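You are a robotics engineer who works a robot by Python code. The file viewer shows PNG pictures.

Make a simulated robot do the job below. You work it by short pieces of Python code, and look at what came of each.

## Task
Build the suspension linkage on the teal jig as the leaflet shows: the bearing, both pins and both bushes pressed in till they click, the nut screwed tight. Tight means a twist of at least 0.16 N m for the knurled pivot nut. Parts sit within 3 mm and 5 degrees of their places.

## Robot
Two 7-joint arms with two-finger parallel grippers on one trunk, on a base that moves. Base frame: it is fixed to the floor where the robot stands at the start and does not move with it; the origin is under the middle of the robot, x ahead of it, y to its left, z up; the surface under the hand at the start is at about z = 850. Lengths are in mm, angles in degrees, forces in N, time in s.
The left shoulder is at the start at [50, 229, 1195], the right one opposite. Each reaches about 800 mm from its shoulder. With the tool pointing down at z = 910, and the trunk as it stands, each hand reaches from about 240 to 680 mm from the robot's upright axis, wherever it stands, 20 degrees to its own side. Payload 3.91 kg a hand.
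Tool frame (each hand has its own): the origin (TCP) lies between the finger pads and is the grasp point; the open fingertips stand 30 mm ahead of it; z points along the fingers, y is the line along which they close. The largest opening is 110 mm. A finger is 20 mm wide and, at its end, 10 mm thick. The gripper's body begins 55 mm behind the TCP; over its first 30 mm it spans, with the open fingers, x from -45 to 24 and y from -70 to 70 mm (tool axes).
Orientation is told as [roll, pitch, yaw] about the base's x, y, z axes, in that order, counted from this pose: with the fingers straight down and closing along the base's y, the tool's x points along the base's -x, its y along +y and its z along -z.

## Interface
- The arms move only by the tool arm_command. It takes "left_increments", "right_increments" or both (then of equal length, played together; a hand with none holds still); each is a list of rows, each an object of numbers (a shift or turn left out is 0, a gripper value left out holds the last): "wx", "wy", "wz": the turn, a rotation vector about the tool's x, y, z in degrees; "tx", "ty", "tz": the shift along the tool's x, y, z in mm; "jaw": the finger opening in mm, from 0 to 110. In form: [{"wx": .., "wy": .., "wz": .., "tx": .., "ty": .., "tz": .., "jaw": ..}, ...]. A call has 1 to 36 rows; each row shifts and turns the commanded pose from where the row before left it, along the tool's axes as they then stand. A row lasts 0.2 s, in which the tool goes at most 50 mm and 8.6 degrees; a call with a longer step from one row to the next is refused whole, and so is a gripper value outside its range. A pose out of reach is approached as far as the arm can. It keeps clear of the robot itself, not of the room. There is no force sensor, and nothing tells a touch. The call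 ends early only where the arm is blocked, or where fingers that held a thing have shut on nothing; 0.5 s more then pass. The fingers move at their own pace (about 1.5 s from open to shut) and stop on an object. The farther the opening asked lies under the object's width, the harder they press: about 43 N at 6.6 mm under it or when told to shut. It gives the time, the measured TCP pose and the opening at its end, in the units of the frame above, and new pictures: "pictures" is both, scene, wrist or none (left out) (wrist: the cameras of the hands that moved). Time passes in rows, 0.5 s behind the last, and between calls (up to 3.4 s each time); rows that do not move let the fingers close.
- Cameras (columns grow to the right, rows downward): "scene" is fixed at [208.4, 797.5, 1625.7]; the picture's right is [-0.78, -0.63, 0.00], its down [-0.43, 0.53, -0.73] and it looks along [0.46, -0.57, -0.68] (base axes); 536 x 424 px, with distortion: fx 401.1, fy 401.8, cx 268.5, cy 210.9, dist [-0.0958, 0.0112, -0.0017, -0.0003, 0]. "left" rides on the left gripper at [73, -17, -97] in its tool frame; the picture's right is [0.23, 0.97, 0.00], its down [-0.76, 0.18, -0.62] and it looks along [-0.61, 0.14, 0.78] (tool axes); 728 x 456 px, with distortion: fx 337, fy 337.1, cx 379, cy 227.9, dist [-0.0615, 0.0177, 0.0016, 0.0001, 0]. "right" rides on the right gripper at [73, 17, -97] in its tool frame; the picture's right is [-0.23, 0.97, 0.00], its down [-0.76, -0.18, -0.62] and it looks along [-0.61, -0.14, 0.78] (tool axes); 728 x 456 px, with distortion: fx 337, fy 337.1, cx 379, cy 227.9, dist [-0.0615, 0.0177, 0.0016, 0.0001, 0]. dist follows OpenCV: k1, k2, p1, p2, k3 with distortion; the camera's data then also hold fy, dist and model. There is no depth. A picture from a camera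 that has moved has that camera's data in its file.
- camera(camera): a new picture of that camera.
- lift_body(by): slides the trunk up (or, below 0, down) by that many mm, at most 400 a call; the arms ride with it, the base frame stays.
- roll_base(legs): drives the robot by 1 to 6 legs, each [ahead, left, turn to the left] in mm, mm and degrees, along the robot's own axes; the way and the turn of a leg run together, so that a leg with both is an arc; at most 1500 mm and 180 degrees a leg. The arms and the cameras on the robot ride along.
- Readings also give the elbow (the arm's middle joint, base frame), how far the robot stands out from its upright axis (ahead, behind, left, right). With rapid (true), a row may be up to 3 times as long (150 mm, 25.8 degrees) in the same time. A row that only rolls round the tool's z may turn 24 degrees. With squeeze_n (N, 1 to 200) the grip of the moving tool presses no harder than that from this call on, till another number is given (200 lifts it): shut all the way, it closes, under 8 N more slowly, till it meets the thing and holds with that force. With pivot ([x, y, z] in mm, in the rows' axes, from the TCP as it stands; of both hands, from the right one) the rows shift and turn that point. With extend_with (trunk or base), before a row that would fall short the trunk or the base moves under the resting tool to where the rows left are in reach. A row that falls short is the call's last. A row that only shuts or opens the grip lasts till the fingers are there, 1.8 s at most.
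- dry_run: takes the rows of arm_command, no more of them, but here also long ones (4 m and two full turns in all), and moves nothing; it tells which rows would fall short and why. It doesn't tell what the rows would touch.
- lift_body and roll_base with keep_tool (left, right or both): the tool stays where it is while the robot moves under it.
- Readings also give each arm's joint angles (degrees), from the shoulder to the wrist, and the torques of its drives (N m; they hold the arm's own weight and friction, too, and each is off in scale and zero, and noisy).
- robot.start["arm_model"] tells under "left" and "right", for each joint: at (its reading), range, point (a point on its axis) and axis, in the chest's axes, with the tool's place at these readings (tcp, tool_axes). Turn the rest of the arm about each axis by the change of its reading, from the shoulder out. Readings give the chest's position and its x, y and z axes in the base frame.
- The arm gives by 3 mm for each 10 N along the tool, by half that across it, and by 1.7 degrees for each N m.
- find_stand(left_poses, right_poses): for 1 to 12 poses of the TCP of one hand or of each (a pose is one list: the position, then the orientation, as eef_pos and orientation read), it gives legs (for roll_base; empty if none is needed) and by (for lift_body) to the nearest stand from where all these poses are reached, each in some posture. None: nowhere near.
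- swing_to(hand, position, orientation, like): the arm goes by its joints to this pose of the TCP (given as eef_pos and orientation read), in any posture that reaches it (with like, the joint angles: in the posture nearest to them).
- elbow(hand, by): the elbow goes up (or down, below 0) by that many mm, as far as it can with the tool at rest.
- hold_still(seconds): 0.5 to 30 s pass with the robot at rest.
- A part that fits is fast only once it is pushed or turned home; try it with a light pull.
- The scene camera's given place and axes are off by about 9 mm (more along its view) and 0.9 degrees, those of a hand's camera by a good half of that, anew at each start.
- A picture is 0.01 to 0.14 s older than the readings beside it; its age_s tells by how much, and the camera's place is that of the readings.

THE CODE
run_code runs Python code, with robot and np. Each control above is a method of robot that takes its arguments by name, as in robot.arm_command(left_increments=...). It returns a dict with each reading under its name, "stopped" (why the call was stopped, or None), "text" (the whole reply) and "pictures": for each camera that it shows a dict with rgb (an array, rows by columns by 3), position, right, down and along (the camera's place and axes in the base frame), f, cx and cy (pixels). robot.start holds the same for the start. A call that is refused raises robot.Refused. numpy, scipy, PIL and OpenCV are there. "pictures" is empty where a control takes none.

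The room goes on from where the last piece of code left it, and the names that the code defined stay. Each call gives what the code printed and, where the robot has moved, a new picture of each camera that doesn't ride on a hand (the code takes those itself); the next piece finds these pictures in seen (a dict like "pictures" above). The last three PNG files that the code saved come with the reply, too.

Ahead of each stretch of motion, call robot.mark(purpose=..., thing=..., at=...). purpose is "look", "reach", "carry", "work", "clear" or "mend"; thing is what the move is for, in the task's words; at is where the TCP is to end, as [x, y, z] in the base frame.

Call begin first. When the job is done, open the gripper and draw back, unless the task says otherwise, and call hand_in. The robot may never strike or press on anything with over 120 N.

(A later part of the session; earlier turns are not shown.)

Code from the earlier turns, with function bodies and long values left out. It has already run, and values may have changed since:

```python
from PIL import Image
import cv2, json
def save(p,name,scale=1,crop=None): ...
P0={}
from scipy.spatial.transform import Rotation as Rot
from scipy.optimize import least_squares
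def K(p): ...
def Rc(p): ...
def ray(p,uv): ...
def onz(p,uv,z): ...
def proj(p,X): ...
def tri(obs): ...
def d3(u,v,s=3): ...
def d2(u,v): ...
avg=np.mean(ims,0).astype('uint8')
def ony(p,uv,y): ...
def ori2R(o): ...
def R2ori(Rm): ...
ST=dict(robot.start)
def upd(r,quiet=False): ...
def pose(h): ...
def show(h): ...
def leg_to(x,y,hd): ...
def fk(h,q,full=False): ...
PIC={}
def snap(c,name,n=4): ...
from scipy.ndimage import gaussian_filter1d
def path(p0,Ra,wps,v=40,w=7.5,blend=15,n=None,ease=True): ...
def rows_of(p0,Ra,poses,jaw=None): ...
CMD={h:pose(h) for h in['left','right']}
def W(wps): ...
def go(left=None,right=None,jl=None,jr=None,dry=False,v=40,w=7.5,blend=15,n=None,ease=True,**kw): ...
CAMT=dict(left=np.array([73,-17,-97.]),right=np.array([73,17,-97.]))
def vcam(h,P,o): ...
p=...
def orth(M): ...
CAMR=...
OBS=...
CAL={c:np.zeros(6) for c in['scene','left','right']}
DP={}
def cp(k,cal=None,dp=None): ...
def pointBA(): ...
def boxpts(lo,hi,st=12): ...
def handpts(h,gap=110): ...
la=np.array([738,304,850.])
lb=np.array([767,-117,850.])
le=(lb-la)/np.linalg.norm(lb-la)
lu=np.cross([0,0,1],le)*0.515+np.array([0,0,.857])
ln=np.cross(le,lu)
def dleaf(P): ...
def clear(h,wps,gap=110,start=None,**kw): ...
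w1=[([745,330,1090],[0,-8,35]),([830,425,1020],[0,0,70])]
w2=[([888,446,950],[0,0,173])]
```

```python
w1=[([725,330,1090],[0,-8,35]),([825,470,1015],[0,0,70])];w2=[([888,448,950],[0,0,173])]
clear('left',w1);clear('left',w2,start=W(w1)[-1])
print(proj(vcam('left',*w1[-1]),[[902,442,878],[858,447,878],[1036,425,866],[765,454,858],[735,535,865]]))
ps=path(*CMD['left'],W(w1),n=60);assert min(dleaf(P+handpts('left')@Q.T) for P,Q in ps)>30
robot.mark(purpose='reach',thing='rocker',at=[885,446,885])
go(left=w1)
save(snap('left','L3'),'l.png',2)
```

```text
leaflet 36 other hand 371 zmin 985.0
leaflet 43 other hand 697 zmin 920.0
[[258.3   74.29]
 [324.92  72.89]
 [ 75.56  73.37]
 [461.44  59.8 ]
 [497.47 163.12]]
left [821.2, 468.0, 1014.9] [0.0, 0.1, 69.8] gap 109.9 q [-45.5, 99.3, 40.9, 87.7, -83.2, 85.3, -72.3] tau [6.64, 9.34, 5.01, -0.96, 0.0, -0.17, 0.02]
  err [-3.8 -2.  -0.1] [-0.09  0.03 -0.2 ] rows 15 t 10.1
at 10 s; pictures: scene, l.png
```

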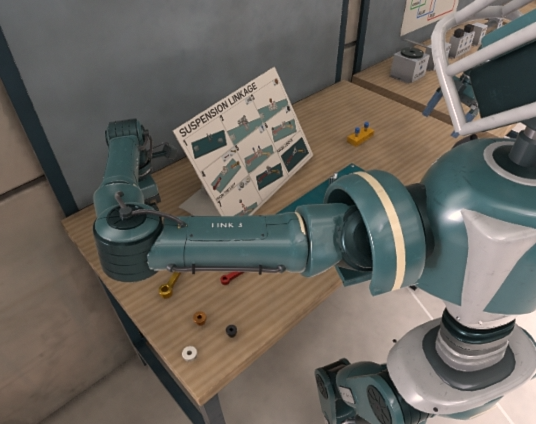

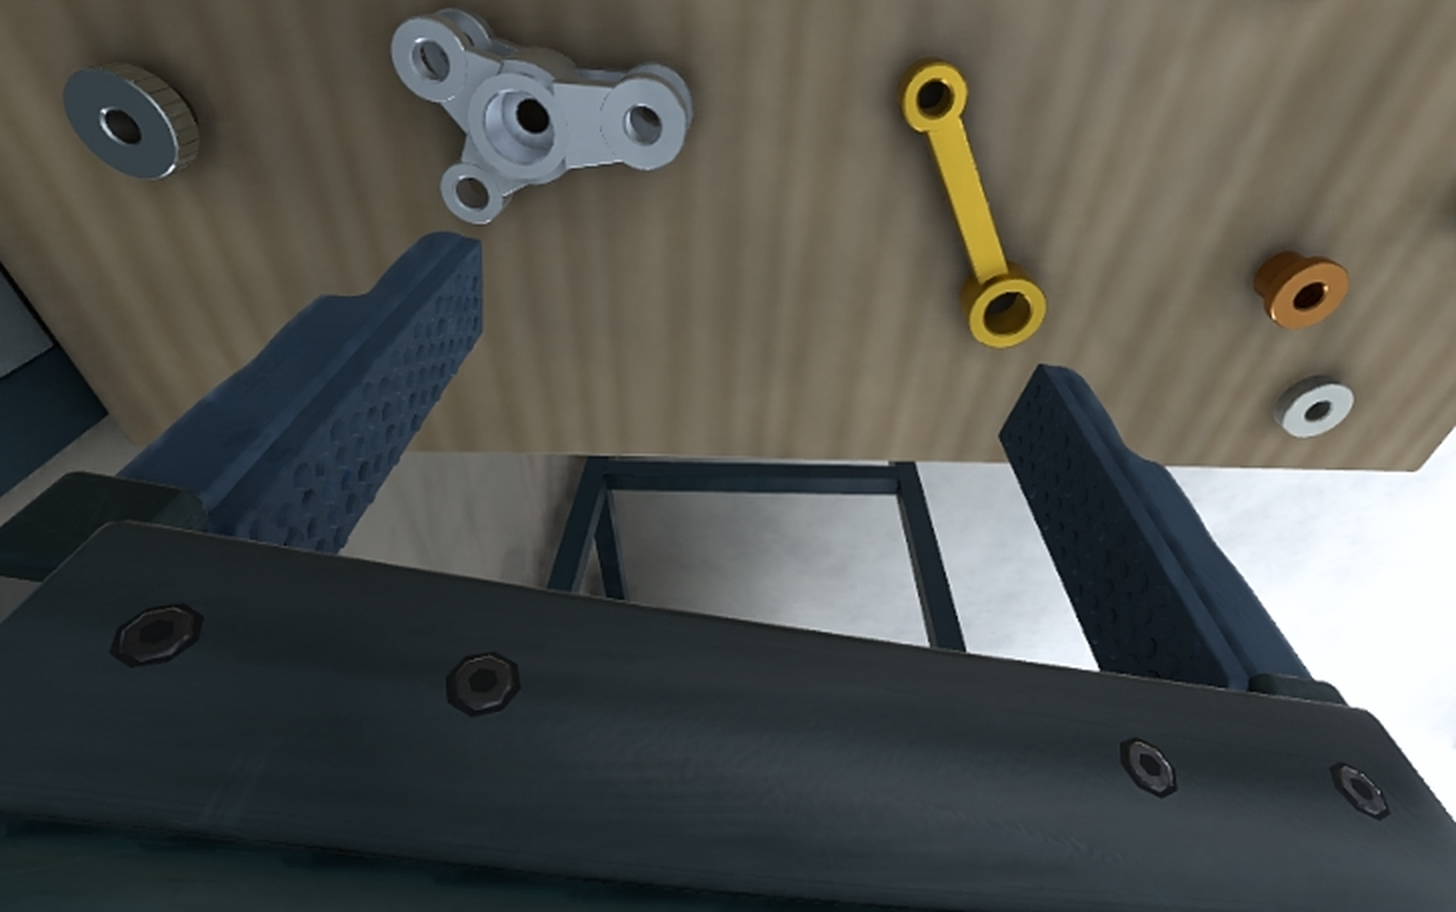

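```python
OBS['nut']['L3']=d2(120,126);OBS['yelS']['L3']=d2(934,97);OBS['yelB']['L3']=d2(1007,313);OBS['bearing']['L3']=d2(1310,296)
OBS['washer']=dict(S0=d3(568,1058),L3=d2(1318,410))
for n,uv,l in [('rkH',(355,312),(517,127)),('rkY',(370,258),(430,59)),('rkD',(264,333),(470,193)),('rkR',(428,385),(643,123))]:
    OBS[n]=dict(S0=tuple(np.array(d3(*uv,8))+[105,190]),L3=d2(*l))
X=pointBA()
def campose(k):
    p=PIC[k];h=p['cam'];Rm=orth(Rc(p))@CAMR[h].T;return np.array(p['position'])-Rm@CAMT[h],Rm
for k in['L0','L1','L2','L3']:print(k,PIC[k]['tcp'][0],campose(k)[0],R2ori(campose(k)[1]),fk('left',PIC[k]['q'])[0],R2ori(fk('left',PIC[k]['q'])[1]))
print(ST['text'])
d=X['rkR']-X['rkH'];print(np.linalg.norm(d),np.degrees(np.arctan2(d[1],d[0])))
```

```text
{'scene': array([ 1.9 ,  1.34,  9.1 , -0.85, -0.5 ,  0.15]), 'left': array([-1.69,  0.09,  9.11, -0.72, -0.02, -0.37]), 'right': array([-0.01,  0.25, -5.63, -0.2 ,  0.21, -0.11])} {'L0': array([-0.06,  0.21,  0.4 , -0.  , -0.02, -0.04]), 'L1': array([ 0.09, -0.18, -0.22, -0.02,  0.  ,  0.05]), 'L3': array([ 0.18, -0.06, -0.26,  0.  ,  0.01,  0.  ]), 'R0': array([-0.06, -0.24, -0.06,  0.01, -0.  , -0.04]), 'R1': array([-0.05,  0.17,  0.13, -0.02, -0.01,  0.05]), 'R2': array([-0.07,  0.14,  0.11, -0.01,  0.  ,  0.01])} 0.642969464878284
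sNR [ 500.83 -114.85  865.67] [[(-0.5), (-0.2)], [(-0.1), (0.0)], [(-0.1), (-0.6)], [(0.0), (0.1)], [(-0.0), (0.0)], [(-0.0), (0.1)]]
sFR [ 635.38 -134.1   865.64] [[(-0.0), (-0.3)], [(-0.4), (-0.1)], [(0.0), (-0.1)], [(0.0), (-0.3)], [(0.4), (0.6)], [(0.2), (0.1)]]
sNL [545.09 197.86 865.68] [[(-0.4), (-0.3)], [(0.3), (0.3)], [(-0.2), (-0.1)], [(-0.2), (-0.1)], [(-0.1), (-0.1)]]
sFL [679.76 179.07 865.71] [[(-0.0), (-0.7)], [(0.1), (-0.4)], [(0.0), (-0.4)], [(0.3), (-0.1)], [(0.0), (0.1)], [(-0.3), (-0.1)]]
post [612.8   14.11 937.5 ] [[(0.1), (-0.4)], [(0.1), (0.1)], [(-0.0), (-0.1)], [(-0.0), (-0.2)]]
dow [636.53  -7.68 897.67] [[(-0.2), (-0.1)], [(0.0), (-0.5)], [(-0.5), (0.4)]]
boss [613.26  13.06 875.29] [[(0.2), (0.7)], [(-0.0), (0.1)], [(0.0), (2.6)], [(-0.2), (-0.5)], [(-0.0), (0.1)]]
bush1 [474.9   88.82 868.93] [[(-0.2), (0.1)], [(-0.1), (0.3)], [(0.0), (0.1)], [(1.1), (-0.1)]]
bush2 [544.67 512.27 869.79] [[(-0.0), (-0.1)], [(0.0), (-0.0)]]
bearing [617.14 533.56 870.75] [[(-0.1), (0.2)], [(0.2), (0.3)], [(0.0), (-0.2)]]
redB [622.76 313.78 867.82] [[(0.4), (-0.2)], [(0.5), (-0.4)], [(-0.0), (0.3)], [(0.0), (0.1)]]
redS [649.46 421.76 862.09] [[(0.1), (0.4)], [(-0.2), (0.4)], [(-0.1), (0.0)], [(0.0), (-0.1)]]
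yelB [733.32 531.55 866.75] [[(0.2), (0.3)], [(-1.0), (-0.1)], [(-0.2), (0.0)], [(0.0), (0.4)]]
yelS [763.47 451.22 860.45] [[(0.1), (-0.2)], [(0.4), (-0.2)], [(0.2), (0.2)], [(0.1), (-0.2)], [(-0.1), (-0.2)]]
lfL [739.11 301.98 855.92] [[(-0.8), (0.2)], [(-0.1), (0.4)], [(-0.3), (-0.2)]]
lfR [ 768.13 -115.92  856.76] [[(-0.1), (0.2)], [(0.2), (0.1)], [(-0.2), (0.1)]]
pin1 [ 703.56 -276.07  900.91] [[(0.1), (0.3)], [(0.1), (0.8)], [(0.1), (-0.1)]]
pin2 [ 695.96 -325.98  900.19] [[(0.4), (0.4)], [(0.1), (-0.1)], [(-0.1), (0.1)]]
nut [1034.31  422.81  868.33] [[(-0.5), (-0.4)], [(-0.1), (0.1)], [(0.1), (-0.1)]]
washer [579.7  601.25 858.  ] [[(0.2), (-0.0)], [(-0.0), (0.1)]]
rkH [895.39 439.62 883.29] [[(0.4), (0.1)], [(-0.1), (0.1)]]
rkY [917.41 418.34 877.37] [[(0.1), (0.0)], [(-0.0), (0.0)]]
rkD [922.37 459.88 872.58] [[(0.0), (0.0)], [(-0.0), (0.0)]]
rkR [857.14 444.35 879.41] [[(-0.2), (-0.0)], [(0.0), (-0.0)]]
L0 [ 298.4  290.2 1212.7] [ 299.49  289.66 1212.59] [-0.04  0.    0.02] [ 597.44  327.42 1213.04] [  0.01  -0.11 -34.24]
L1 [ 599.4  327.1 1212.2] [ 598.85  326.29 1213.08] [ -0.04   0.08 -34.25] [ 597.11  327.37 1213.04] [ -0.05  -0.04 -34.25]
L2 [ 776.3   79.7 1099.2] [ 777.1    79.91 1098.36] [ -0.02 -32.93 -21.04] [ 776.52   79.66 1099.58] [ -0.15 -32.95 -20.94]
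L3 [ 821.2  468.  1014.9] [ 821.58  468.13 1014.94] [ 0.1   0.07 69.78] [ 821.7   468.18 1016.15] [-0.    0.08 69.73]
t: 10.1
left_eef_pos: [821.2, 468.0, 1014.9]
left_orientation: [0.0, 0.1, 69.8]
left_finger_gap: 109.9
left_joint angles: [-45.5, 99.3, 40.9, 87.7, -83.2, 85.3, -72.3]
left_joint torques: [6.64, 9.34, 5.01, -0.96, 0.0, -0.17, 0.02]
left_elbow: [577.7, 636.3, 1226.9]
right_eef_pos: [440.0, -261.7, 1049.6]
right_orientation: [-0.1, -32.1, 61.9]
right_finger_gap: 109.8
right_joint angles: [79.2, 58.0, -71.1, 82.1, 113.5, -88.9, -71.4]
right_joint torques: [13.18, 1.85, 6.79, 1.67, 0.25, 0.1, -0.04]
right_elbow: [102.9, -273.9, 1168.0]
left joints allow a turn about the tool's z of: [100.0, -240.0]
trunk travel left (down, up): [-415.0, 88.0]
robot x, y, heading: [185.7, 255.6, -34.1]
stands out: [574.0, 295.0, 592.0, 546.0]
chest position: [187.2, 255.4, 1194.9]
chest axes: [[0.8273, -0.5617, 0.0001], [0.5617, 0.8273, 0.0], [-0.0001, 0.0001, 1.0]]
38.73027327936422 172.9551881327018
at 10 s; pictures: none, as the robot has not moved
```

```python
def mpose(k):
    a,b=PIC[k]['tcp'],campose(k);return (a[0]+b[0])/2,orth(a[1]+b[1])
def look(h,k,rebase=True):
    p=snap(h,k)
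    if rebase: CMD[h]=mpose(k)
    print(k,mpose(k)[0],R2ori(mpose(k)[1]));return p
CMD['left']=mpose('L3')
w2=[([877,442,945],[0,0,173])];clear('left',w2)
go(left=w2,jl=70)
save(look('left','L4'),'l.png',2)
```

```text
leaflet 40 other hand 694 zmin 915.0
left [878.5, 443.9, 944.8] [0.0, 0.1, 173.4] gap 70.2 q [-58.9, 120.6, 24.1, 68.7, -58.5, 62.3, 19.7] tau [9.93, 6.7, 3.59, -3.6, -0.02, -0.17, -0.07]
  err [ 1.5  1.9 -0.2] [-0.01 -0.1   0.4 ] rows 16 t 13.7
L4 [879.65 443.85 944.59] [ -0.04   0.13 173.36]
at 14 s; pictures: scene, l.png
```

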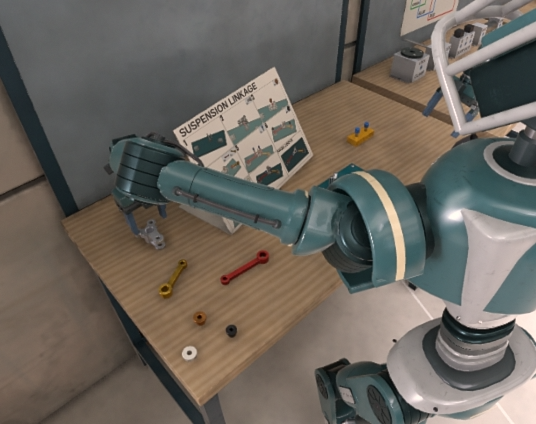

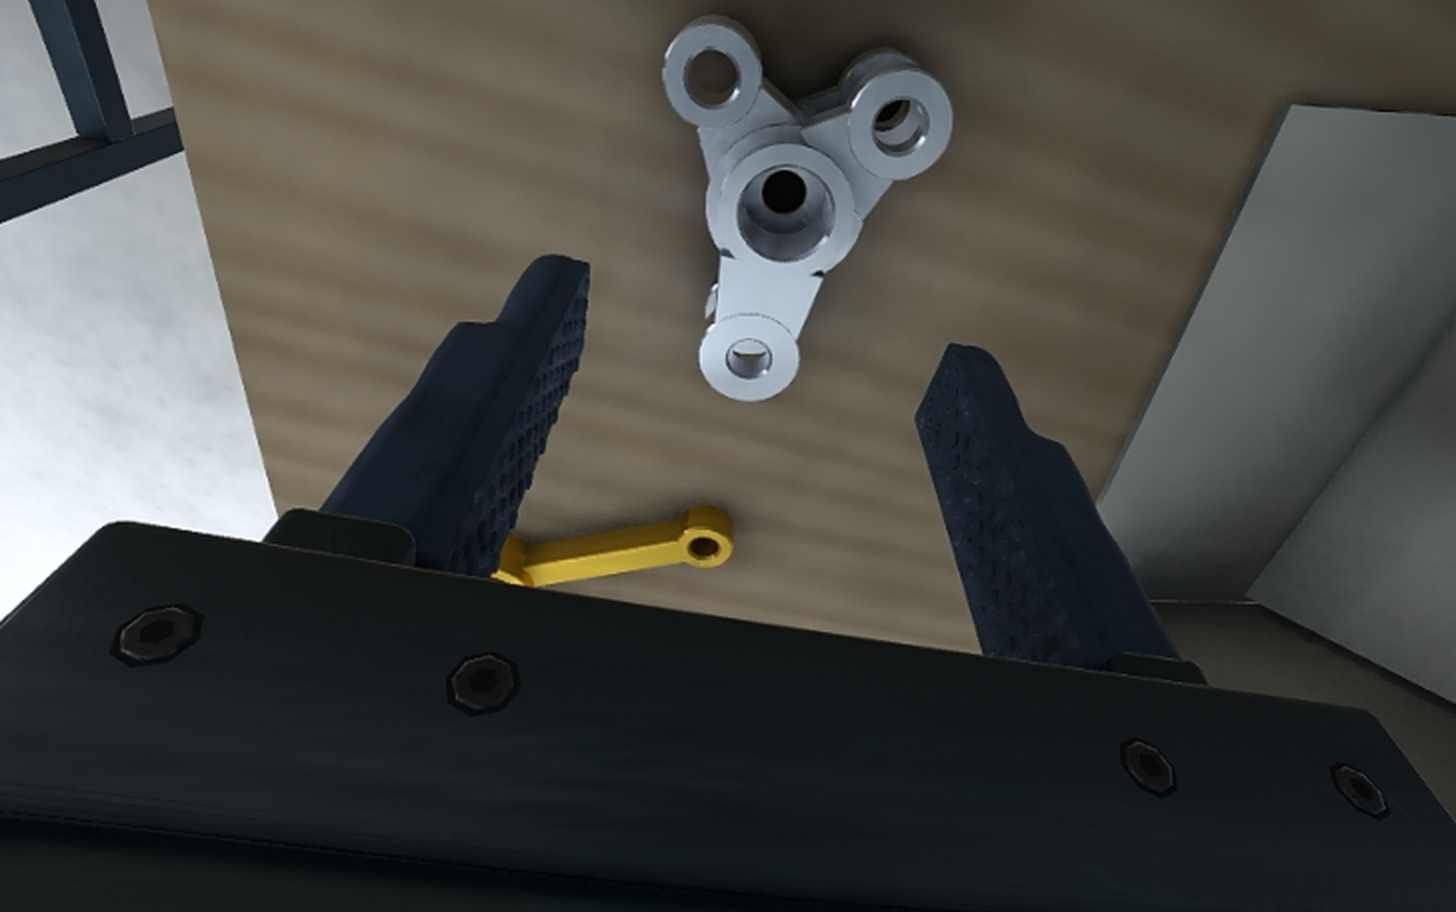

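```python
from scipy.ndimage import map_coordinates, gaussian_filter
def circ(c,r,n=90,Rm=np.eye(3)):
    a=np.linspace(0,2*np.pi,n,endpoint=False);return np.array(c)+r*np.c_[np.cos(a),np.sin(a),0*a]@Rm.T
def edges(k,uv,nr,win,thr=3,sg=None):
    im=PIC[k]['rgb'].astype(float);s=np.arange(-win-1,win+1.01,0.1)
    P=uv[:,None,:]+s[None,:,None]*nr[:,None,:]
    pr=np.stack([map_coordinates(im[...,c],[P[...,1],P[...,0]],order=3,mode='nearest') for c in range(3)],-1)
    g=np.linalg.norm(gaussian_filter1d(pr,5,axis=1,order=1),axis=-1)[:,10:-10]*10;s=s[10:-10]
    pk=np.zeros_like(g,bool);pk[:,1:-1]=(g[:,1:-1]>g[:,:-2])&(g[:,1:-1]>=g[:,2:])
    sc=np.where(pk,g*np.exp(-s**2/2/(sg or win*.7)**2),0);j=sc.argmax(1);ii=np.arange(len(j));ok=(sc[ii,j]>0)&(g[ii,j]>thr)
    q=uv+s[j][:,None]*nr;ok&=(q[:,0]>1)&(q[:,1]>1)&(q[:,0]<im.shape[1]-2)&(q[:,1]<im.shape[0]-2)
    return q,ok
def fitc(k,c,r,wins=(5,3,1.5),arc=None,fixr=False,quiet=False):
    cam=cp(k);c=np.array(c,float)
    for win in wins:
        uv=proj(cam,circ(c,r));t=np.roll(uv,-1,0)-np.roll(uv,1,0);nr=np.c_[t[:,1],-t[:,0]];nr/=np.linalg.norm(nr,axis=1)[:,None]
        q,ok=edges(k,uv,nr,win)
        if arc is not None:
            a=np.arange(90)*4.;ok&=np.any([((a-a0)%360)<=(a1-a0) for a0,a1 in np.reshape(arc,(-1,2))],0)
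        q=q[ok];P=onz(cam,q,c[2]).reshape(-1,3)[:,:2]
        s=least_squares(lambda x:np.linalg.norm(P-x[:2],axis=1)-(r if fixr else x[2]),np.r_[c[:2],r],loss='cauchy',f_scale=0.08*win);c[:2]=s.x[:2];r=s.x[2]
    sc=np.linalg.norm(c-cam['position'])/337;inl=np.abs(s.fun)<0.6*sc
    if not quiet: print(k,'c',c,'r %.2f'%r,'n',inl.sum(),'rms %.2f'%np.sqrt(np.mean(s.fun[inl]**2)))
    return c,r,q[inl]
def draw(k,name,curves=(),pts=(),scale=4,crop=None,gain=1.,cam=None):
    cam=cam or cp(k);im=PIC[k]['rgb'];crop=crop or (0,0,im.shape[1],im.shape[0])
    im=(255*(im/255.)**(1/gain)).astype('uint8')
    im=np.array(Image.fromarray(im).crop(crop).resize((int((crop[2]-crop[0])*scale),int((crop[3]-crop[1])*scale)),Image.BICUBIC))
    f=lambda uv:(((np.reshape(uv,(-1,2))-crop[:2]+.5)*scale-.5)*16).astype(np.int32)
    cols=[(255,0,0),(0,255,0),(255,255,0),(0,255,255),(255,0,255),(255,128,0)]
    for i,c in enumerate(curves):cv2.polylines(im,[f(proj(cam,c))],len(c)>2,cols[i%6],1,cv2.LINE_AA,4)
    for i,q in enumerate(pts):
        for u in f(q):cv2.circle(im,tuple(int(a) for a in u),20,cols[i%6],-1,cv2.LINE_AA,4)
    Image.fromarray(im).save(name)
for n,uv in dict(rkH=(787,211),rkY=(900,124),rkD=(712,77),rkR=(749,357),yelS=(706,546)).items():OBS[n]['L4']=d2(*uv)
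X=pointBA()
CI={}
def addc(n,tag,k,r,c=None,**kw):
    c,r,q=fitc(k,X[n] if c is None else c,r,**kw);CI[(n,tag,k)]=q;RAD.setdefault((n,tag),r);X.setdefault(n,c);return q
RAD={}
for k,crop in [('L3',(20,0,370,130)),('L4',(300,0,500,300))]:
    qs=[addc(n,'o',k,r) for n,r in dict(rkH=12.3,rkY=9.5,rkR=10,rkD=8.5,yelS=8).items()]
    draw(k,k+'.png',pts=qs,crop=crop,scale=5)
```

```text
{'scene': array([ 1.56,  1.15,  9.01, -0.88, -0.49,  0.11]), 'left': array([-1.26,  0.22,  9.5 , -0.7 , -0.03, -0.39]), 'right': array([ 0.04,  0.11, -5.43, -0.2 ,  0.22, -0.11])} {'L0': array([-0.1 ,  0.21,  0.44,  0.  , -0.02, -0.04]), 'L1': array([-0.03, -0.14, -0.2 , -0.01,  0.01,  0.06]), 'L3': array([ 0.34, -0.01, -0.15,  0.  , -0.01,  0.01]), 'L4': array([-0.09, -0.16, -0.15, -0.  ,  0.  , -0.01]), 'R0': array([-0.03, -0.2 , -0.06,  0.01, -0.01, -0.04]), 'R1': array([-0.04,  0.24,  0.15, -0.02, -0.01,  0.05]), 'R2': array([ 0.  ,  0.11,  0.08, -0.01,  0.  ,  0.  ])} 0.6396298164068922
sNR [ 500.97 -114.67  865.39] [[(-0.4), (-0.2)], [(-0.1), (0.0)], [(-0.1), (-0.6)], [(0.0), (0.1)], [(-0.0), (-0.0)], [(-0.0), (0.1)]]
sFR [ 635.55 -133.89  865.36] [[(-0.0), (-0.3)], [(-0.4), (-0.1)], [(0.1), (-0.1)], [(0.0), (-0.3)], [(0.4), (0.6)], [(0.2), (0.1)]]
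sNL [545.18 198.12 865.39] [[(-0.4), (-0.3)], [(0.3), (0.2)], [(-0.2), (-0.1)], [(-0.2), (-0.1)], [(-0.1), (-0.1)]]
sFL [679.86 179.36 865.43] [[(-0.0), (-0.7)], [(0.1), (-0.4)], [(0.0), (-0.4)], [(0.3), (-0.1)], [(0.0), (0.1)], [(-0.3), (-0.1)]]
post [612.93  14.32 937.24] [[(0.2), (-0.4)], [(0.1), (0.1)], [(-0.0), (-0.1)], [(-0.0), (-0.2)]]
dow [636.66  -7.46 897.4 ] [[(-0.2), (-0.1)], [(0.0), (-0.5)], [(-0.5), (0.4)]]
boss [613.4   13.29 875.  ] [[(0.2), (0.7)], [(-0.0), (0.1)], [(0.0), (2.6)], [(-0.2), (-0.5)], [(-0.1), (0.1)]]
bush1 [475.    89.01 868.66] [[(-0.2), (0.1)], [(-0.1), (0.3)], [(0.0), (0.1)], [(1.1), (-0.1)]]
bush2 [544.66 512.53 869.53] [[(-0.0), (-0.1)], [(0.0), (-0.1)]]
bearing [617.07 533.85 870.5 ] [[(-0.1), (0.1)], [(0.2), (0.2)], [(0.0), (-0.2)]]
redB [622.85 314.08 867.5 ] [[(0.4), (-0.2)], [(0.5), (-0.4)], [(-0.0), (0.3)], [(0.0), (0.1)]]
redS [649.5  422.07 861.81] [[(0.1), (0.3)], [(-0.2), (0.4)], [(-0.1), (0.0)], [(0.0), (-0.1)]]
yelB [733.23 531.83 866.55] [[(0.3), (0.2)], [(-0.9), (-0.0)], [(-0.1), (-0.0)], [(-0.0), (0.3)]]
yelS [763.4  451.45 860.3 ] [[(0.1), (-0.3)], [(0.4), (-0.2)], [(0.2), (0.2)], [(0.1), (-0.2)], [(-0.1), (-0.4)], [(-0.2), (0.0)]]
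lfL [739.22 302.29 855.51] [[(-0.8), (0.2)], [(-0.1), (0.3)], [(-0.3), (-0.2)]]
lfR [ 768.43 -115.72  856.3 ] [[(-0.1), (0.2)], [(0.2), (0.1)], [(-0.2), (0.1)]]
pin1 [ 703.84 -275.87  900.6 ] [[(0.2), (0.3)], [(0.1), (0.8)], [(0.1), (-0.1)]]
pin2 [ 696.25 -325.8   899.86] [[(0.4), (0.4)], [(0.1), (-0.0)], [(-0.1), (0.1)]]
nut [1035.25  423.29  867.19] [[(-0.7), (-0.4)], [(-0.0), (0.2)], [(0.1), (-0.1)]]
washer [579.59 601.55 857.67] [[(0.2), (-0.0)], [(-0.0), (0.1)]]
rkH [896.8  440.64 879.29] [[(0.2), (0.9)], [(-0.2), (-0.0)], [(-0.1), (0.1)]]
rkY [917.86 418.71 876.22] [[(0.1), (0.1)], [(-0.2), (-0.1)], [(-0.2), (0.0)]]
rkD [921.76 460.15 873.4 ] [[(0.1), (-0.3)], [(0.2), (0.2)], [(0.1), (-0.1)]]
rkR [857.06 444.92 879.  ] [[(-0.2), (0.0)], [(0.2), (0.2)], [(0.3), (-0.0)]]
L3 c [896.35 441.42 879.29] r 10.95 n 79 rms 0.17
L3 c [918.04 419.22 876.22] r 11.49 n 86 rms 0.13
L3 c [857.15 445.3  879.  ] r 13.29 n 81 rms 0.21
L3 c [923.6  461.62 873.4 ] r 8.05 n 54 rms 0.19
L3 c [763.84 450.36 860.3 ] r 8.24 n 59 rms 0.21
L4 c [895.89 440.81 879.29] r 11.43 n 90 rms 0.06
L4 c [917.38 418.39 876.22] r 11.22 n 84 rms 0.09
L4 c [856.18 445.07 879.  ] r 13.15 n 89 rms 0.10
L4 c [923.42 459.4  873.4 ] r 8.14 n 42 rms 0.14
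L4 c [762.24 449.9  860.3 ] r 8.22 n 51 rms 0.25
at 14 s; pictures: L3.png, L4.png
```

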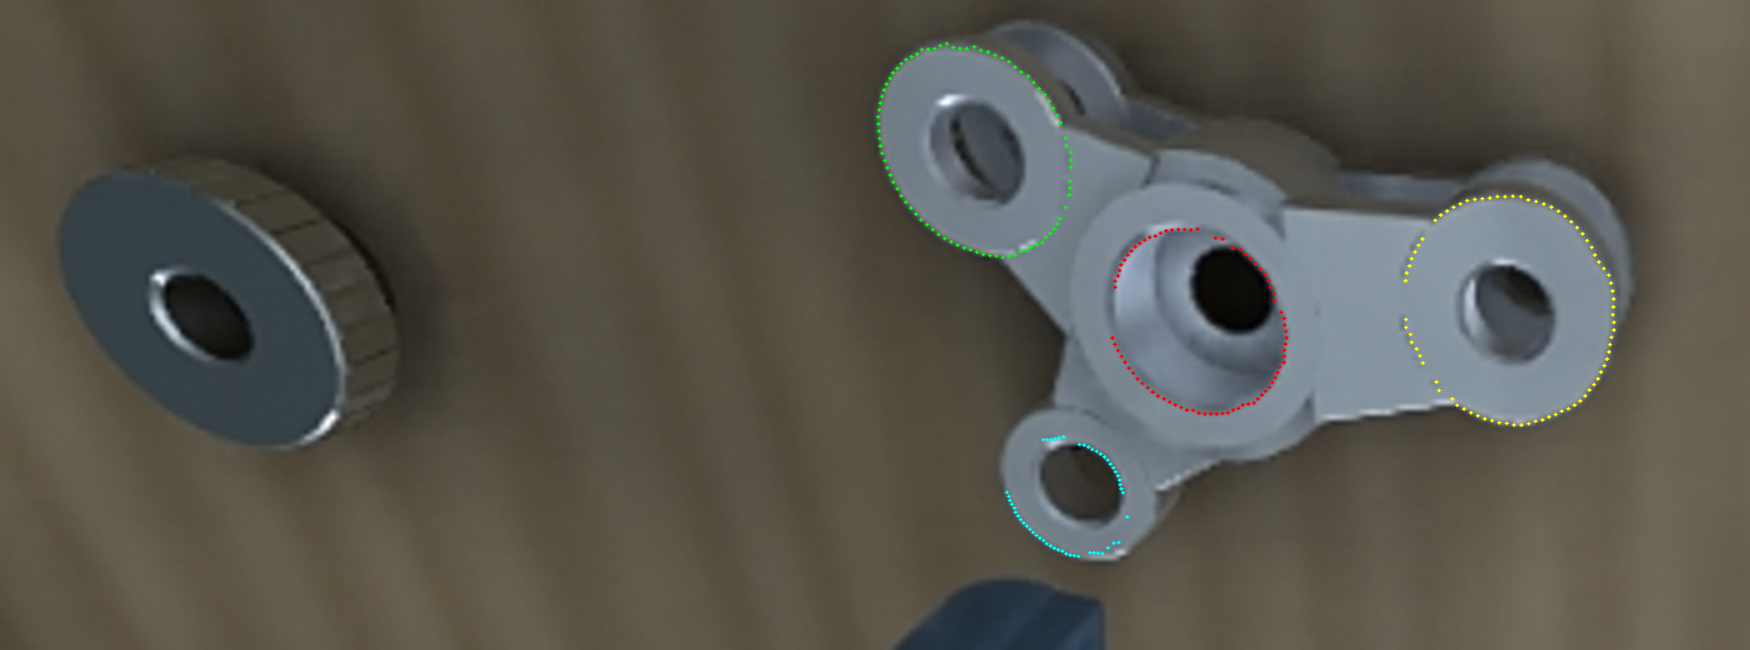

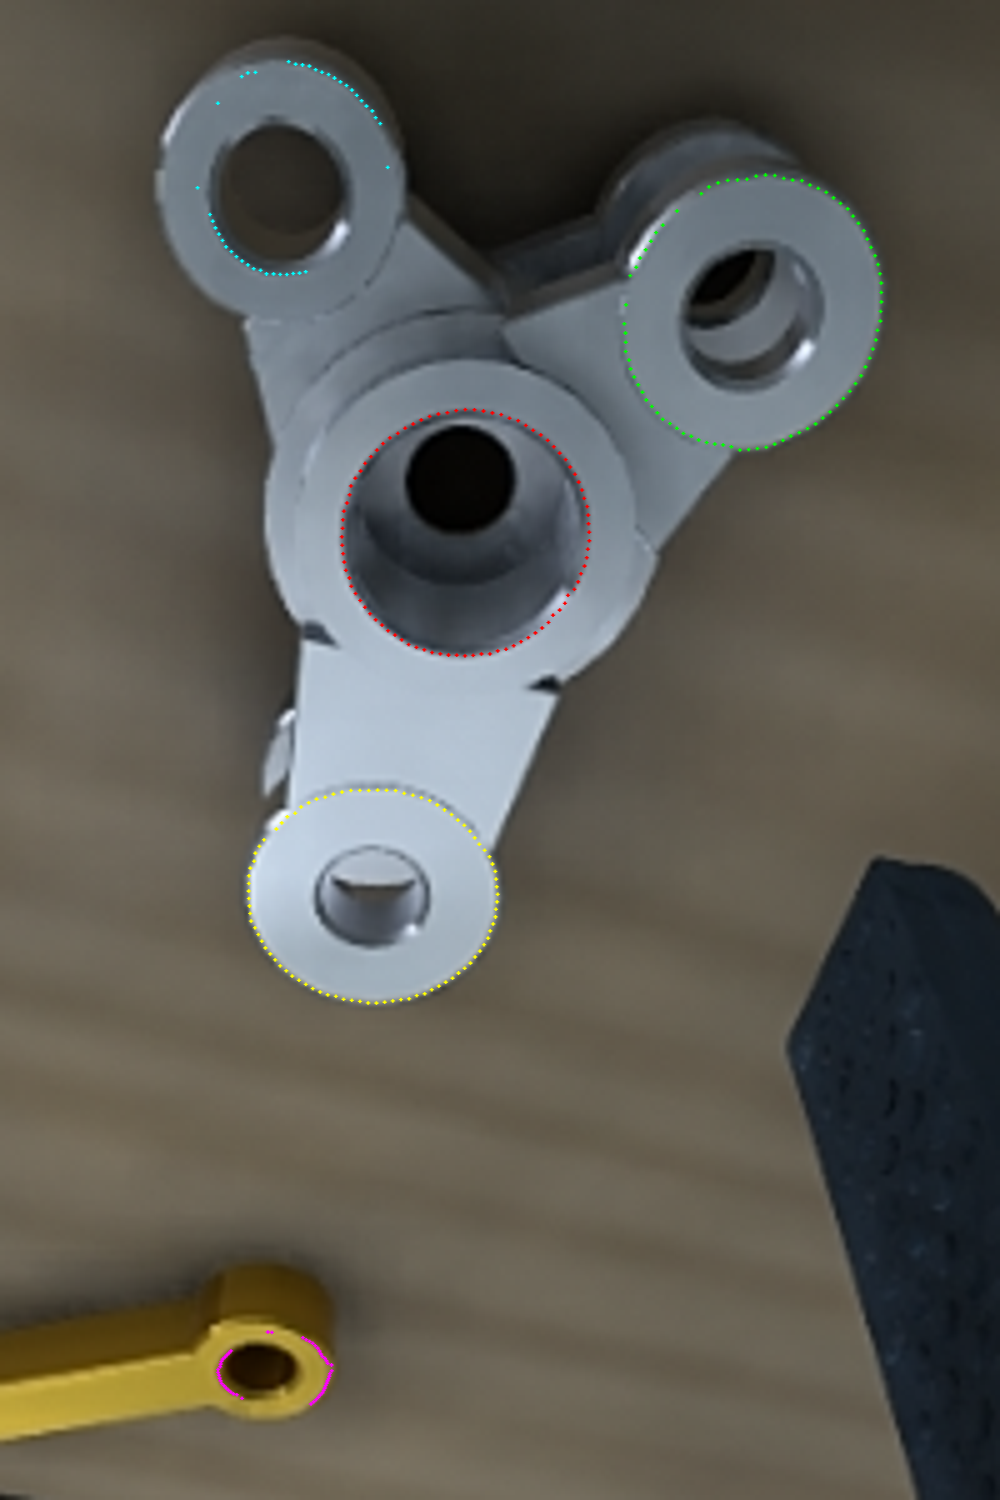

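```python
CI={};RAD={}
spec={'L3':[('rkH','i',11.3),('rkY','o',11.4),('rkY','i',5.8),('rkR','o',13.2),('rkR','i',6),('rkD','o',10.3),('rkD','i',5.8),('yelS','o',9.6),('yelS','i',5),('yelB','o',14.5),('yelB','i',9),('bearing','o',15),('bearing','i',6),('washer','o',15),('washer','i',5.5),('nut','o',17),('nut','i',5.5)],
'L4':[('rkH','i',11.3),('rkY','o',11.3),('rkY','i',6.3),('rkR','o',13.2),('rkR','i',6),('rkD','o',10.3),('rkD','i',6),('yelS','o',9.6),('yelS','i',5.3)],
'L1':[('yelS','o',9.6),('yelB','o',14.5),('yelB','i',9),('redS','o',11),('redS','i',5.3),('redB','o',15),('redB','i',9.5)]}
for k,crop,sc in [('L3',(20,0,700,230),2.8),('L4',(300,0,500,300),4),('L1',(350,20,600,150),6)]:
    qs=[addc(n,t,k,r,wins=(2.5,1.5,1.2) if k!='L1' else (1.5,1,1)) for n,t,r in spec[k]]
    draw(k,k+'.png',pts=qs,crop=crop,scale=sc)
def tcam(h):
    cal=CAL[h];C=CAMR[h];o=CAMT[h]+C@cal[:3];C=C@Rot.from_rotvec(cal[3:6],degrees=True).as_matrix();q=dict(cp('L1' if h=='left' else 'R1'));q.update(position=o,right=C[:,0],down=C[:,1],along=C[:,2]);return q
print(tcam('left')['position'],tcam('right')['position'])
print(onz(tcam('left'),[d2(481,240),d2(483,330),d2(1040,364),d2(1000,435),d2(589,262),d2(586,345),d2(950,344),d2(915,420)],30))
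print(onz(tcam('right'),[d2(509,378),d2(542,440),d2(1007,273),d2(1008,352)],30))
```

```text
L3 c [896.49 440.95 879.29] r 11.29 n 84 rms 0.14
L3 c [918.05 419.22 876.22] r 11.48 n 86 rms 0.13
L3 c [917.79 419.24 876.22] r 5.57 n 88 rms 0.16
L3 c [857.56 445.24 879.  ] r 13.53 n 82 rms 0.17
L3 c [857.35 445.69 879.  ] r 5.79 n 77 rms 0.18
L3 c [921.52 460.37 873.4 ] r 10.36 n 74 rms 0.16
L3 c [921.2  460.14 873.4 ] r 5.46 n 87 rms 0.17
L3 c [763.06 452.36 860.3 ] r 10.23 n 71 rms 0.15
L3 c [763.61 451.79 860.3 ] r 5.63 n 63 rms 0.17
L3 c [733.21 532.   866.55] r 14.70 n 90 rms 0.13
L3 c [733.02 532.02 866.55] r 9.61 n 73 rms 0.14
L3 c [617.2  534.32 870.5 ] r 13.65 n 90 rms 0.23
L3 c [616.93 534.22 870.5 ] r 6.14 n 85 rms 0.16
L3 c [579.59 602.22 857.67] r 15.07 n 90 rms 0.24
L3 c [579.82 602.11 857.67] r 5.54 n 88 rms 0.27
L3 c [1035.55  423.59  867.19] r 16.71 n 84 rms 0.12
L3 c [1034.62  423.62  867.19] r 5.40 n 90 rms 0.11
L4 c [895.88 440.8  879.29] r 11.43 n 90 rms 0.06
L4 c [917.38 418.38 876.22] r 11.21 n 87 rms 0.09
L4 c [917.33 418.49 876.22] r 6.31 n 78 rms 0.07
L4 c [856.67 445.1  879.  ] r 13.48 n 82 rms 0.15
L4 c [856.53 445.13 879.  ] r 6.30 n 89 rms 0.06
L4 c [921.32 460.16 873.4 ] r 10.30 n 73 rms 0.11
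L4 c [921.49 460.24 873.4 ] r 6.23 n 87 rms 0.07
L4 c [761.91 452.18 860.3 ] r 10.21 n 71 rms 0.14
L4 c [763.12 452.15 860.3 ] r 5.33 n 83 rms 0.17
L1 c [763.56 452.81 860.3 ] r 10.68 n 79 rms 0.30
L1 c [733.43 532.51 866.55] r 14.83 n 90 rms 0.28
L1 c [733.58 532.4  866.55] r 9.31 n 90 rms 0.23
L1 c [650.41 421.19 861.81] r 10.71 n 79 rms 0.31
L1 c [650.02 421.8  861.81] r 6.05 n 90 rms 0.19
L1 c [624.16 314.35 867.5 ] r 15.12 n 85 rms 0.32
L1 c [624.13 314.47 867.5 ] r 9.39 n 89 rms 0.23
[ 66.78 -16.85 -89.7 ] [  76.2    17.79 -101.32]
[[  9.7  -56.45  30.  ]
 [ -9.48 -56.3   30.  ]
 [  9.54  56.38  30.  ]
 [ -9.56  56.56  30.  ]
 [  9.84 -36.49  30.  ]
 [ -8.22 -35.61  30.  ]
 [  9.36  36.18  30.  ]
 [-10.24  36.34  30.  ]]
[[  8.98 -56.32  30.  ]
 [ -9.47 -56.32  30.  ]
 [  9.46  55.6   30.  ]
 [ -9.81  55.73  30.  ]]
at 14 s; pictures: L3.png, L4.png, L1.png
```

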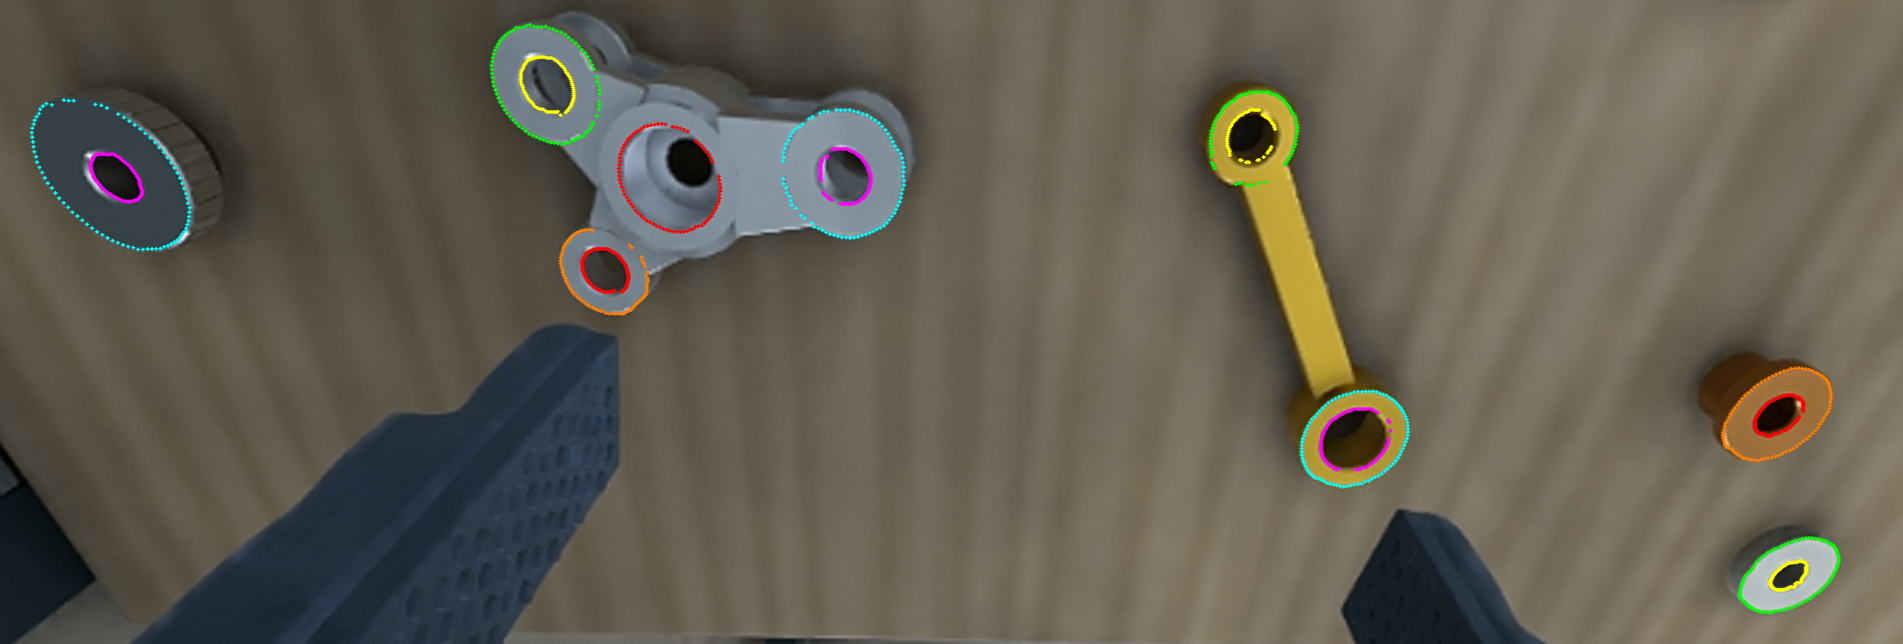

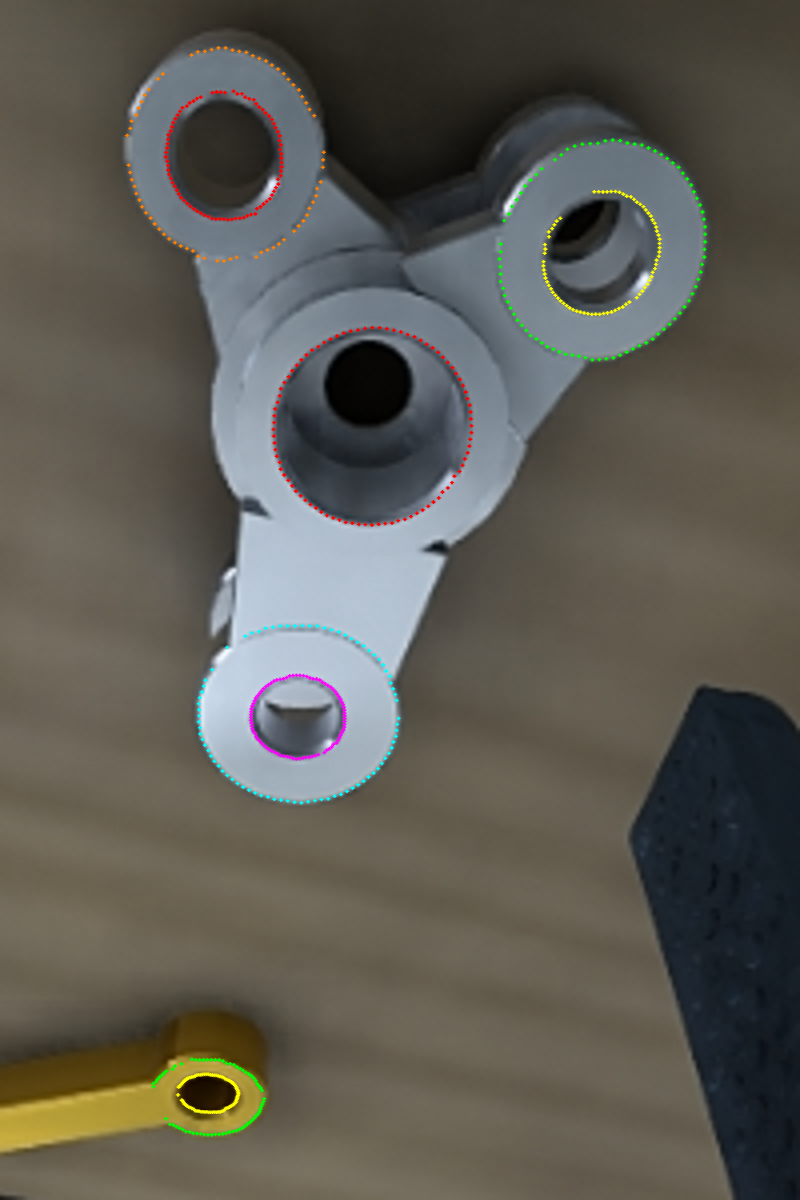

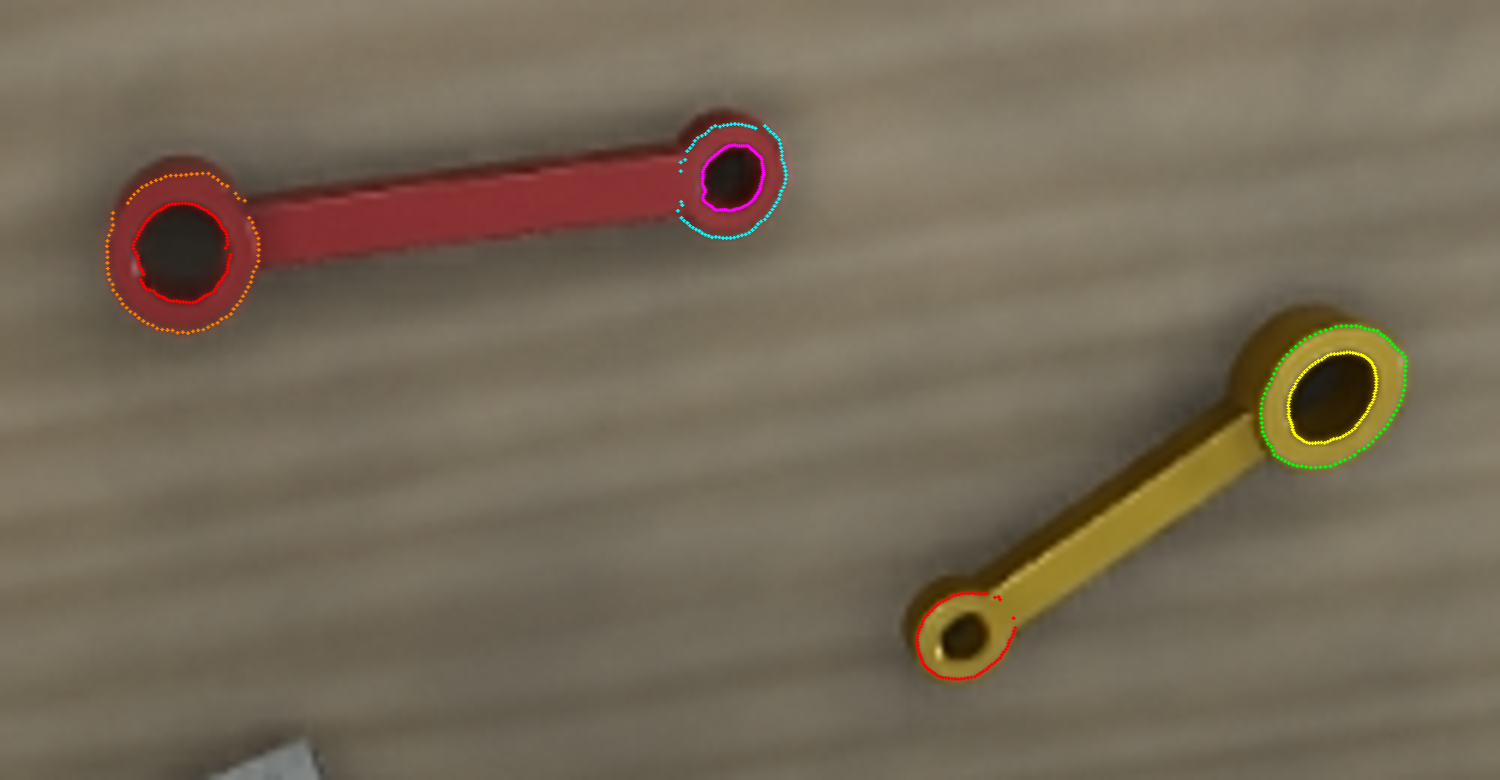

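```python
def ortho(k,name,c,ang,size=(100,80),s=12,gain=1.3,grid=10,cam=None):
    cam=cam or cp(k);a=np.radians(ang);eu=np.array([np.cos(a),np.sin(a),0]);ev=np.array([-np.sin(a),np.cos(a),0])
    W_,H_=int(size[0]*s),int(size[1]*s);u,v=np.meshgrid((np.arange(W_)-W_/2)/s,-(np.arange(H_)-H_/2)/s)
    P=np.array(c)+u[...,None]*eu+v[...,None]*ev;uv=fproj(cam,P.reshape(-1,3)).reshape(H_,W_,2).astype('float32')
    im=cv2.remap((255*(PIC[k]['rgb']/255.)**(1/gain)).astype('uint8'),uv[...,0],uv[...,1],cv2.INTER_CUBIC);ov=im.copy()
    for g in range(-30,31):
        cv2.line(ov,(int(W_/2+g*grid*s),0),(int(W_/2+g*grid*s),H_),(255,0,0) if g==0 else (0,255,0),1);cv2.line(ov,(0,int(H_/2+g*grid*s)),(W_,int(H_/2+g*grid*s)),(255,0,0) if g==0 else (0,255,0),1)
    Image.fromarray(cv2.addWeighted(im,.6,ov,.4,0)).save(name)
def fproj(p,X):
    c=(np.reshape(X,(-1,3))-p['position'])@Rc(p);x=c[:,0]/c[:,2];y=c[:,1]/c[:,2];k1,k2,p1,p2,k3=p['dist'];r2=x*x+y*y;d=1+k1*r2+k2*r2*r2
    return np.c_[p['f']*(x*d+2*p1*x*y+p2*(r2+2*x*x))+p['cx'],p['fy']*(y*d+p1*(r2+2*y*y)+2*p2*x*y)+p['cy']]
ortho('L4','a.png',[895.9,440.8,878.5],173.7,(120,80))
ortho('L3','b.png',[896.5,441,878.5],173.7,(120,80))
```

```text
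at 14 s; pictures: a.png, b.png
```

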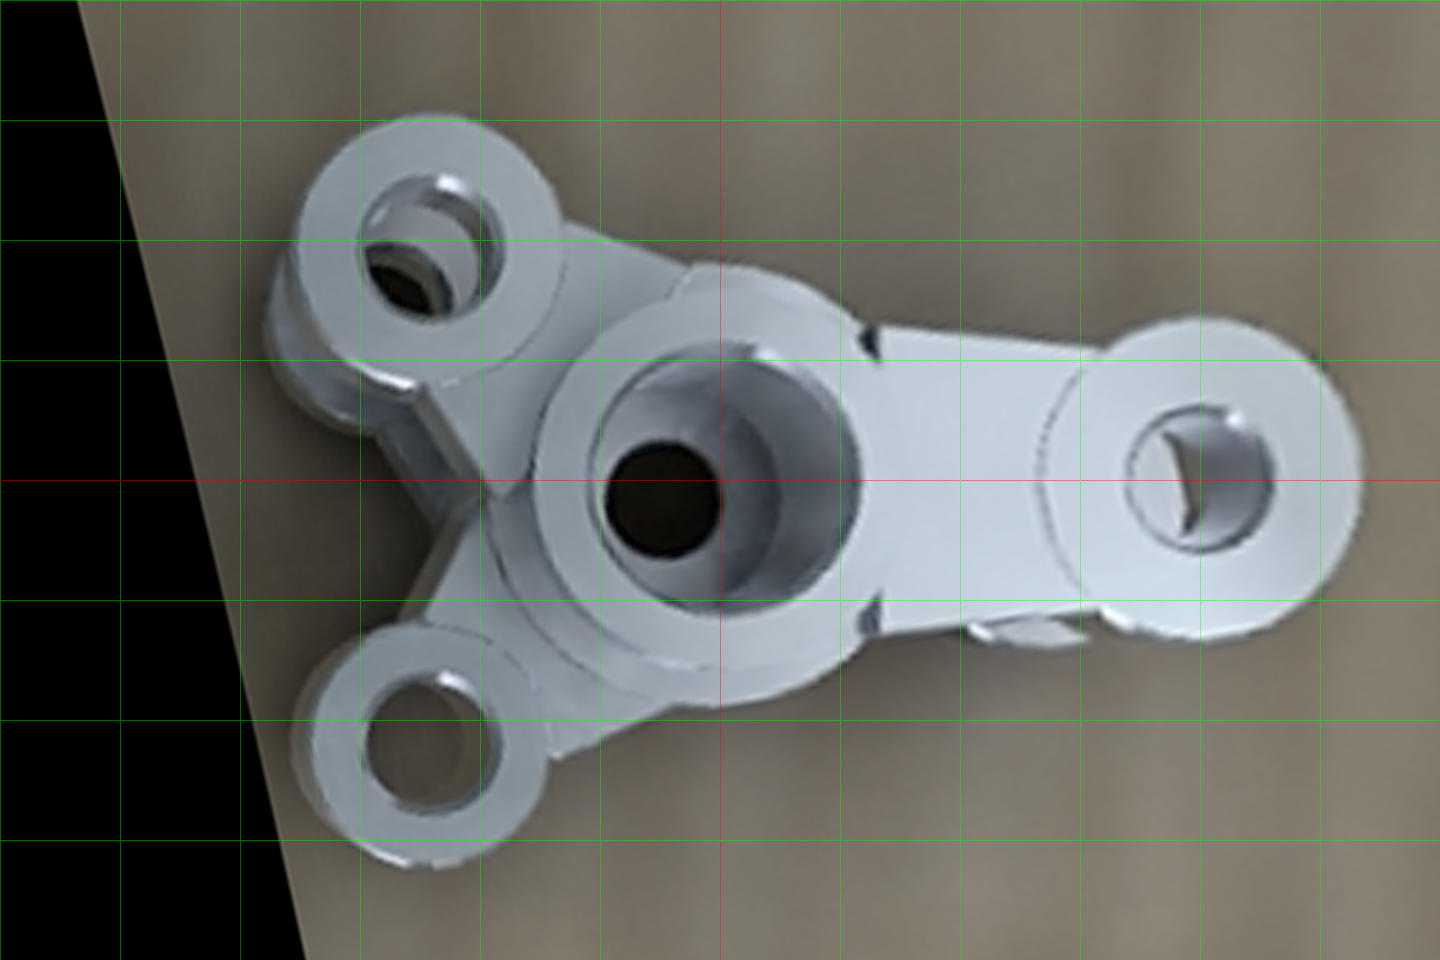

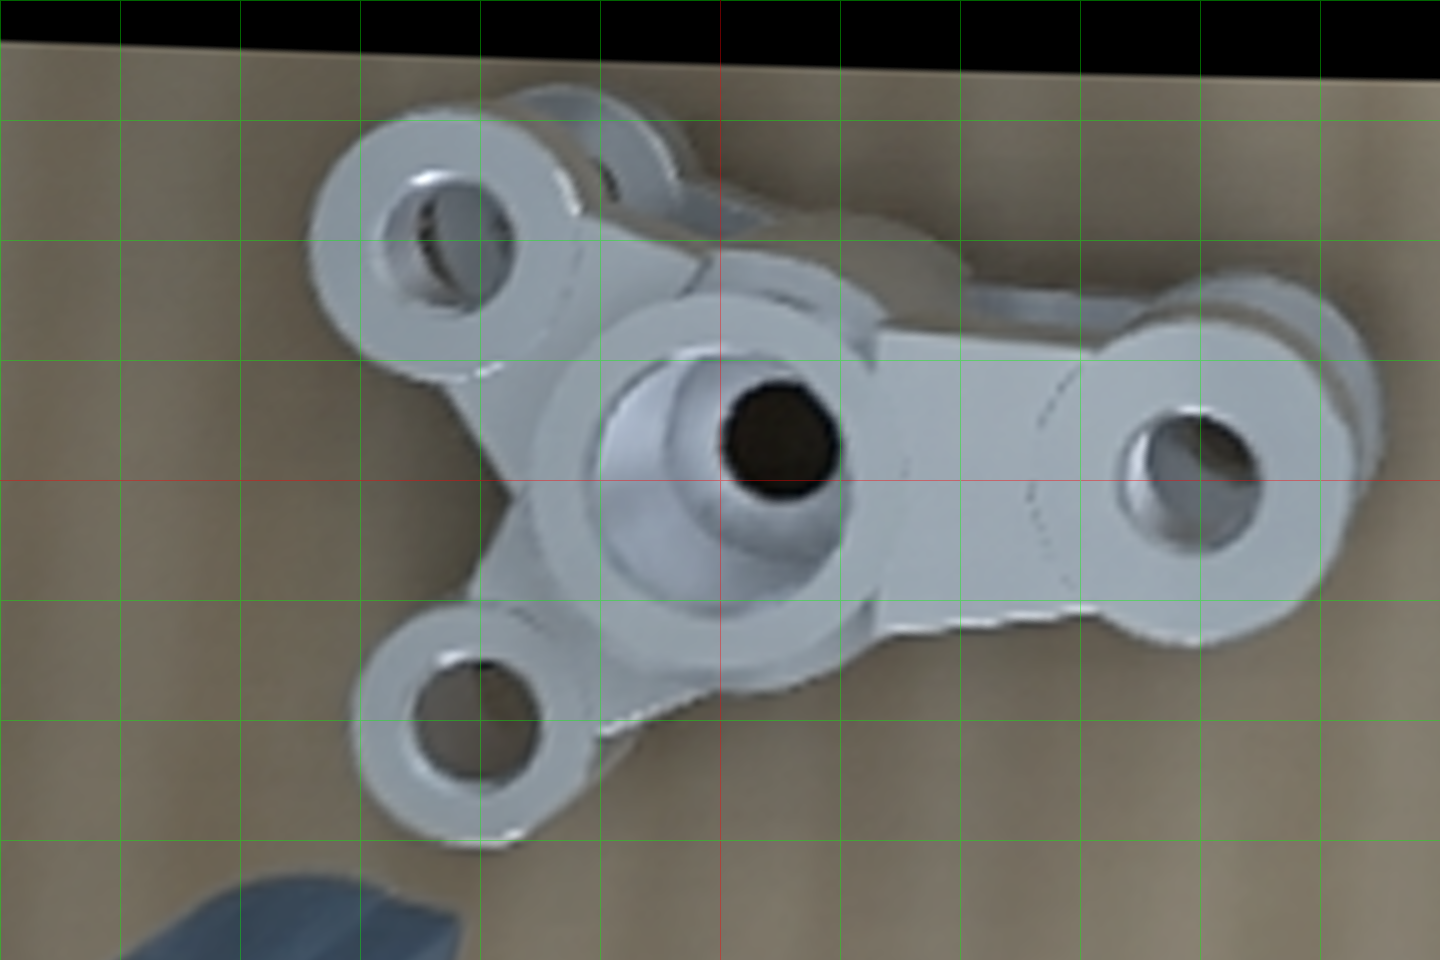

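```python
draw('L4','a.png',curves=[circ([762.6,452.2,z],10.5) for z in (860.3,852,850,848)],crop=(325,240,385,295),scale=14,gain=1.5)
draw('L3','b.png',curves=[circ([733.2,532,z],15) for z in (866.5,852,850,848)]+[circ([579.6,602.2,z],15) for z in (857.7,850)],crop=(465,115,690,230),scale=7,gain=1.3)
a=np.radians(173.7);g=np.array([896.2,440.8,0])+24.5*np.array([np.cos(a),np.sin(a),0]);g[2]=884
go(left=[(g,[0,0,173.7])],jl=46,v=20)
save(look('left','L5'),'l.png',2)
```

```text
left [871.9, 440.9, 885.3] [0.0, 0.0, 173.7] gap 45.9 q [-66.5, 124.4, 19.3, 67.6, -51.0, 52.0, 17.6] tau [9.42, 5.37, 3.04, -4.65, 0.01, -0.15, -0.02]
  err [ 0.05 -2.59  1.3 ] [0. 0. 0.] rows 5 t 15.1
L5 [872.13 440.85 885.53] [ -0.     0.05 173.7 ]
at 15 s; pictures: scene, a.png, b.png, l.png
```

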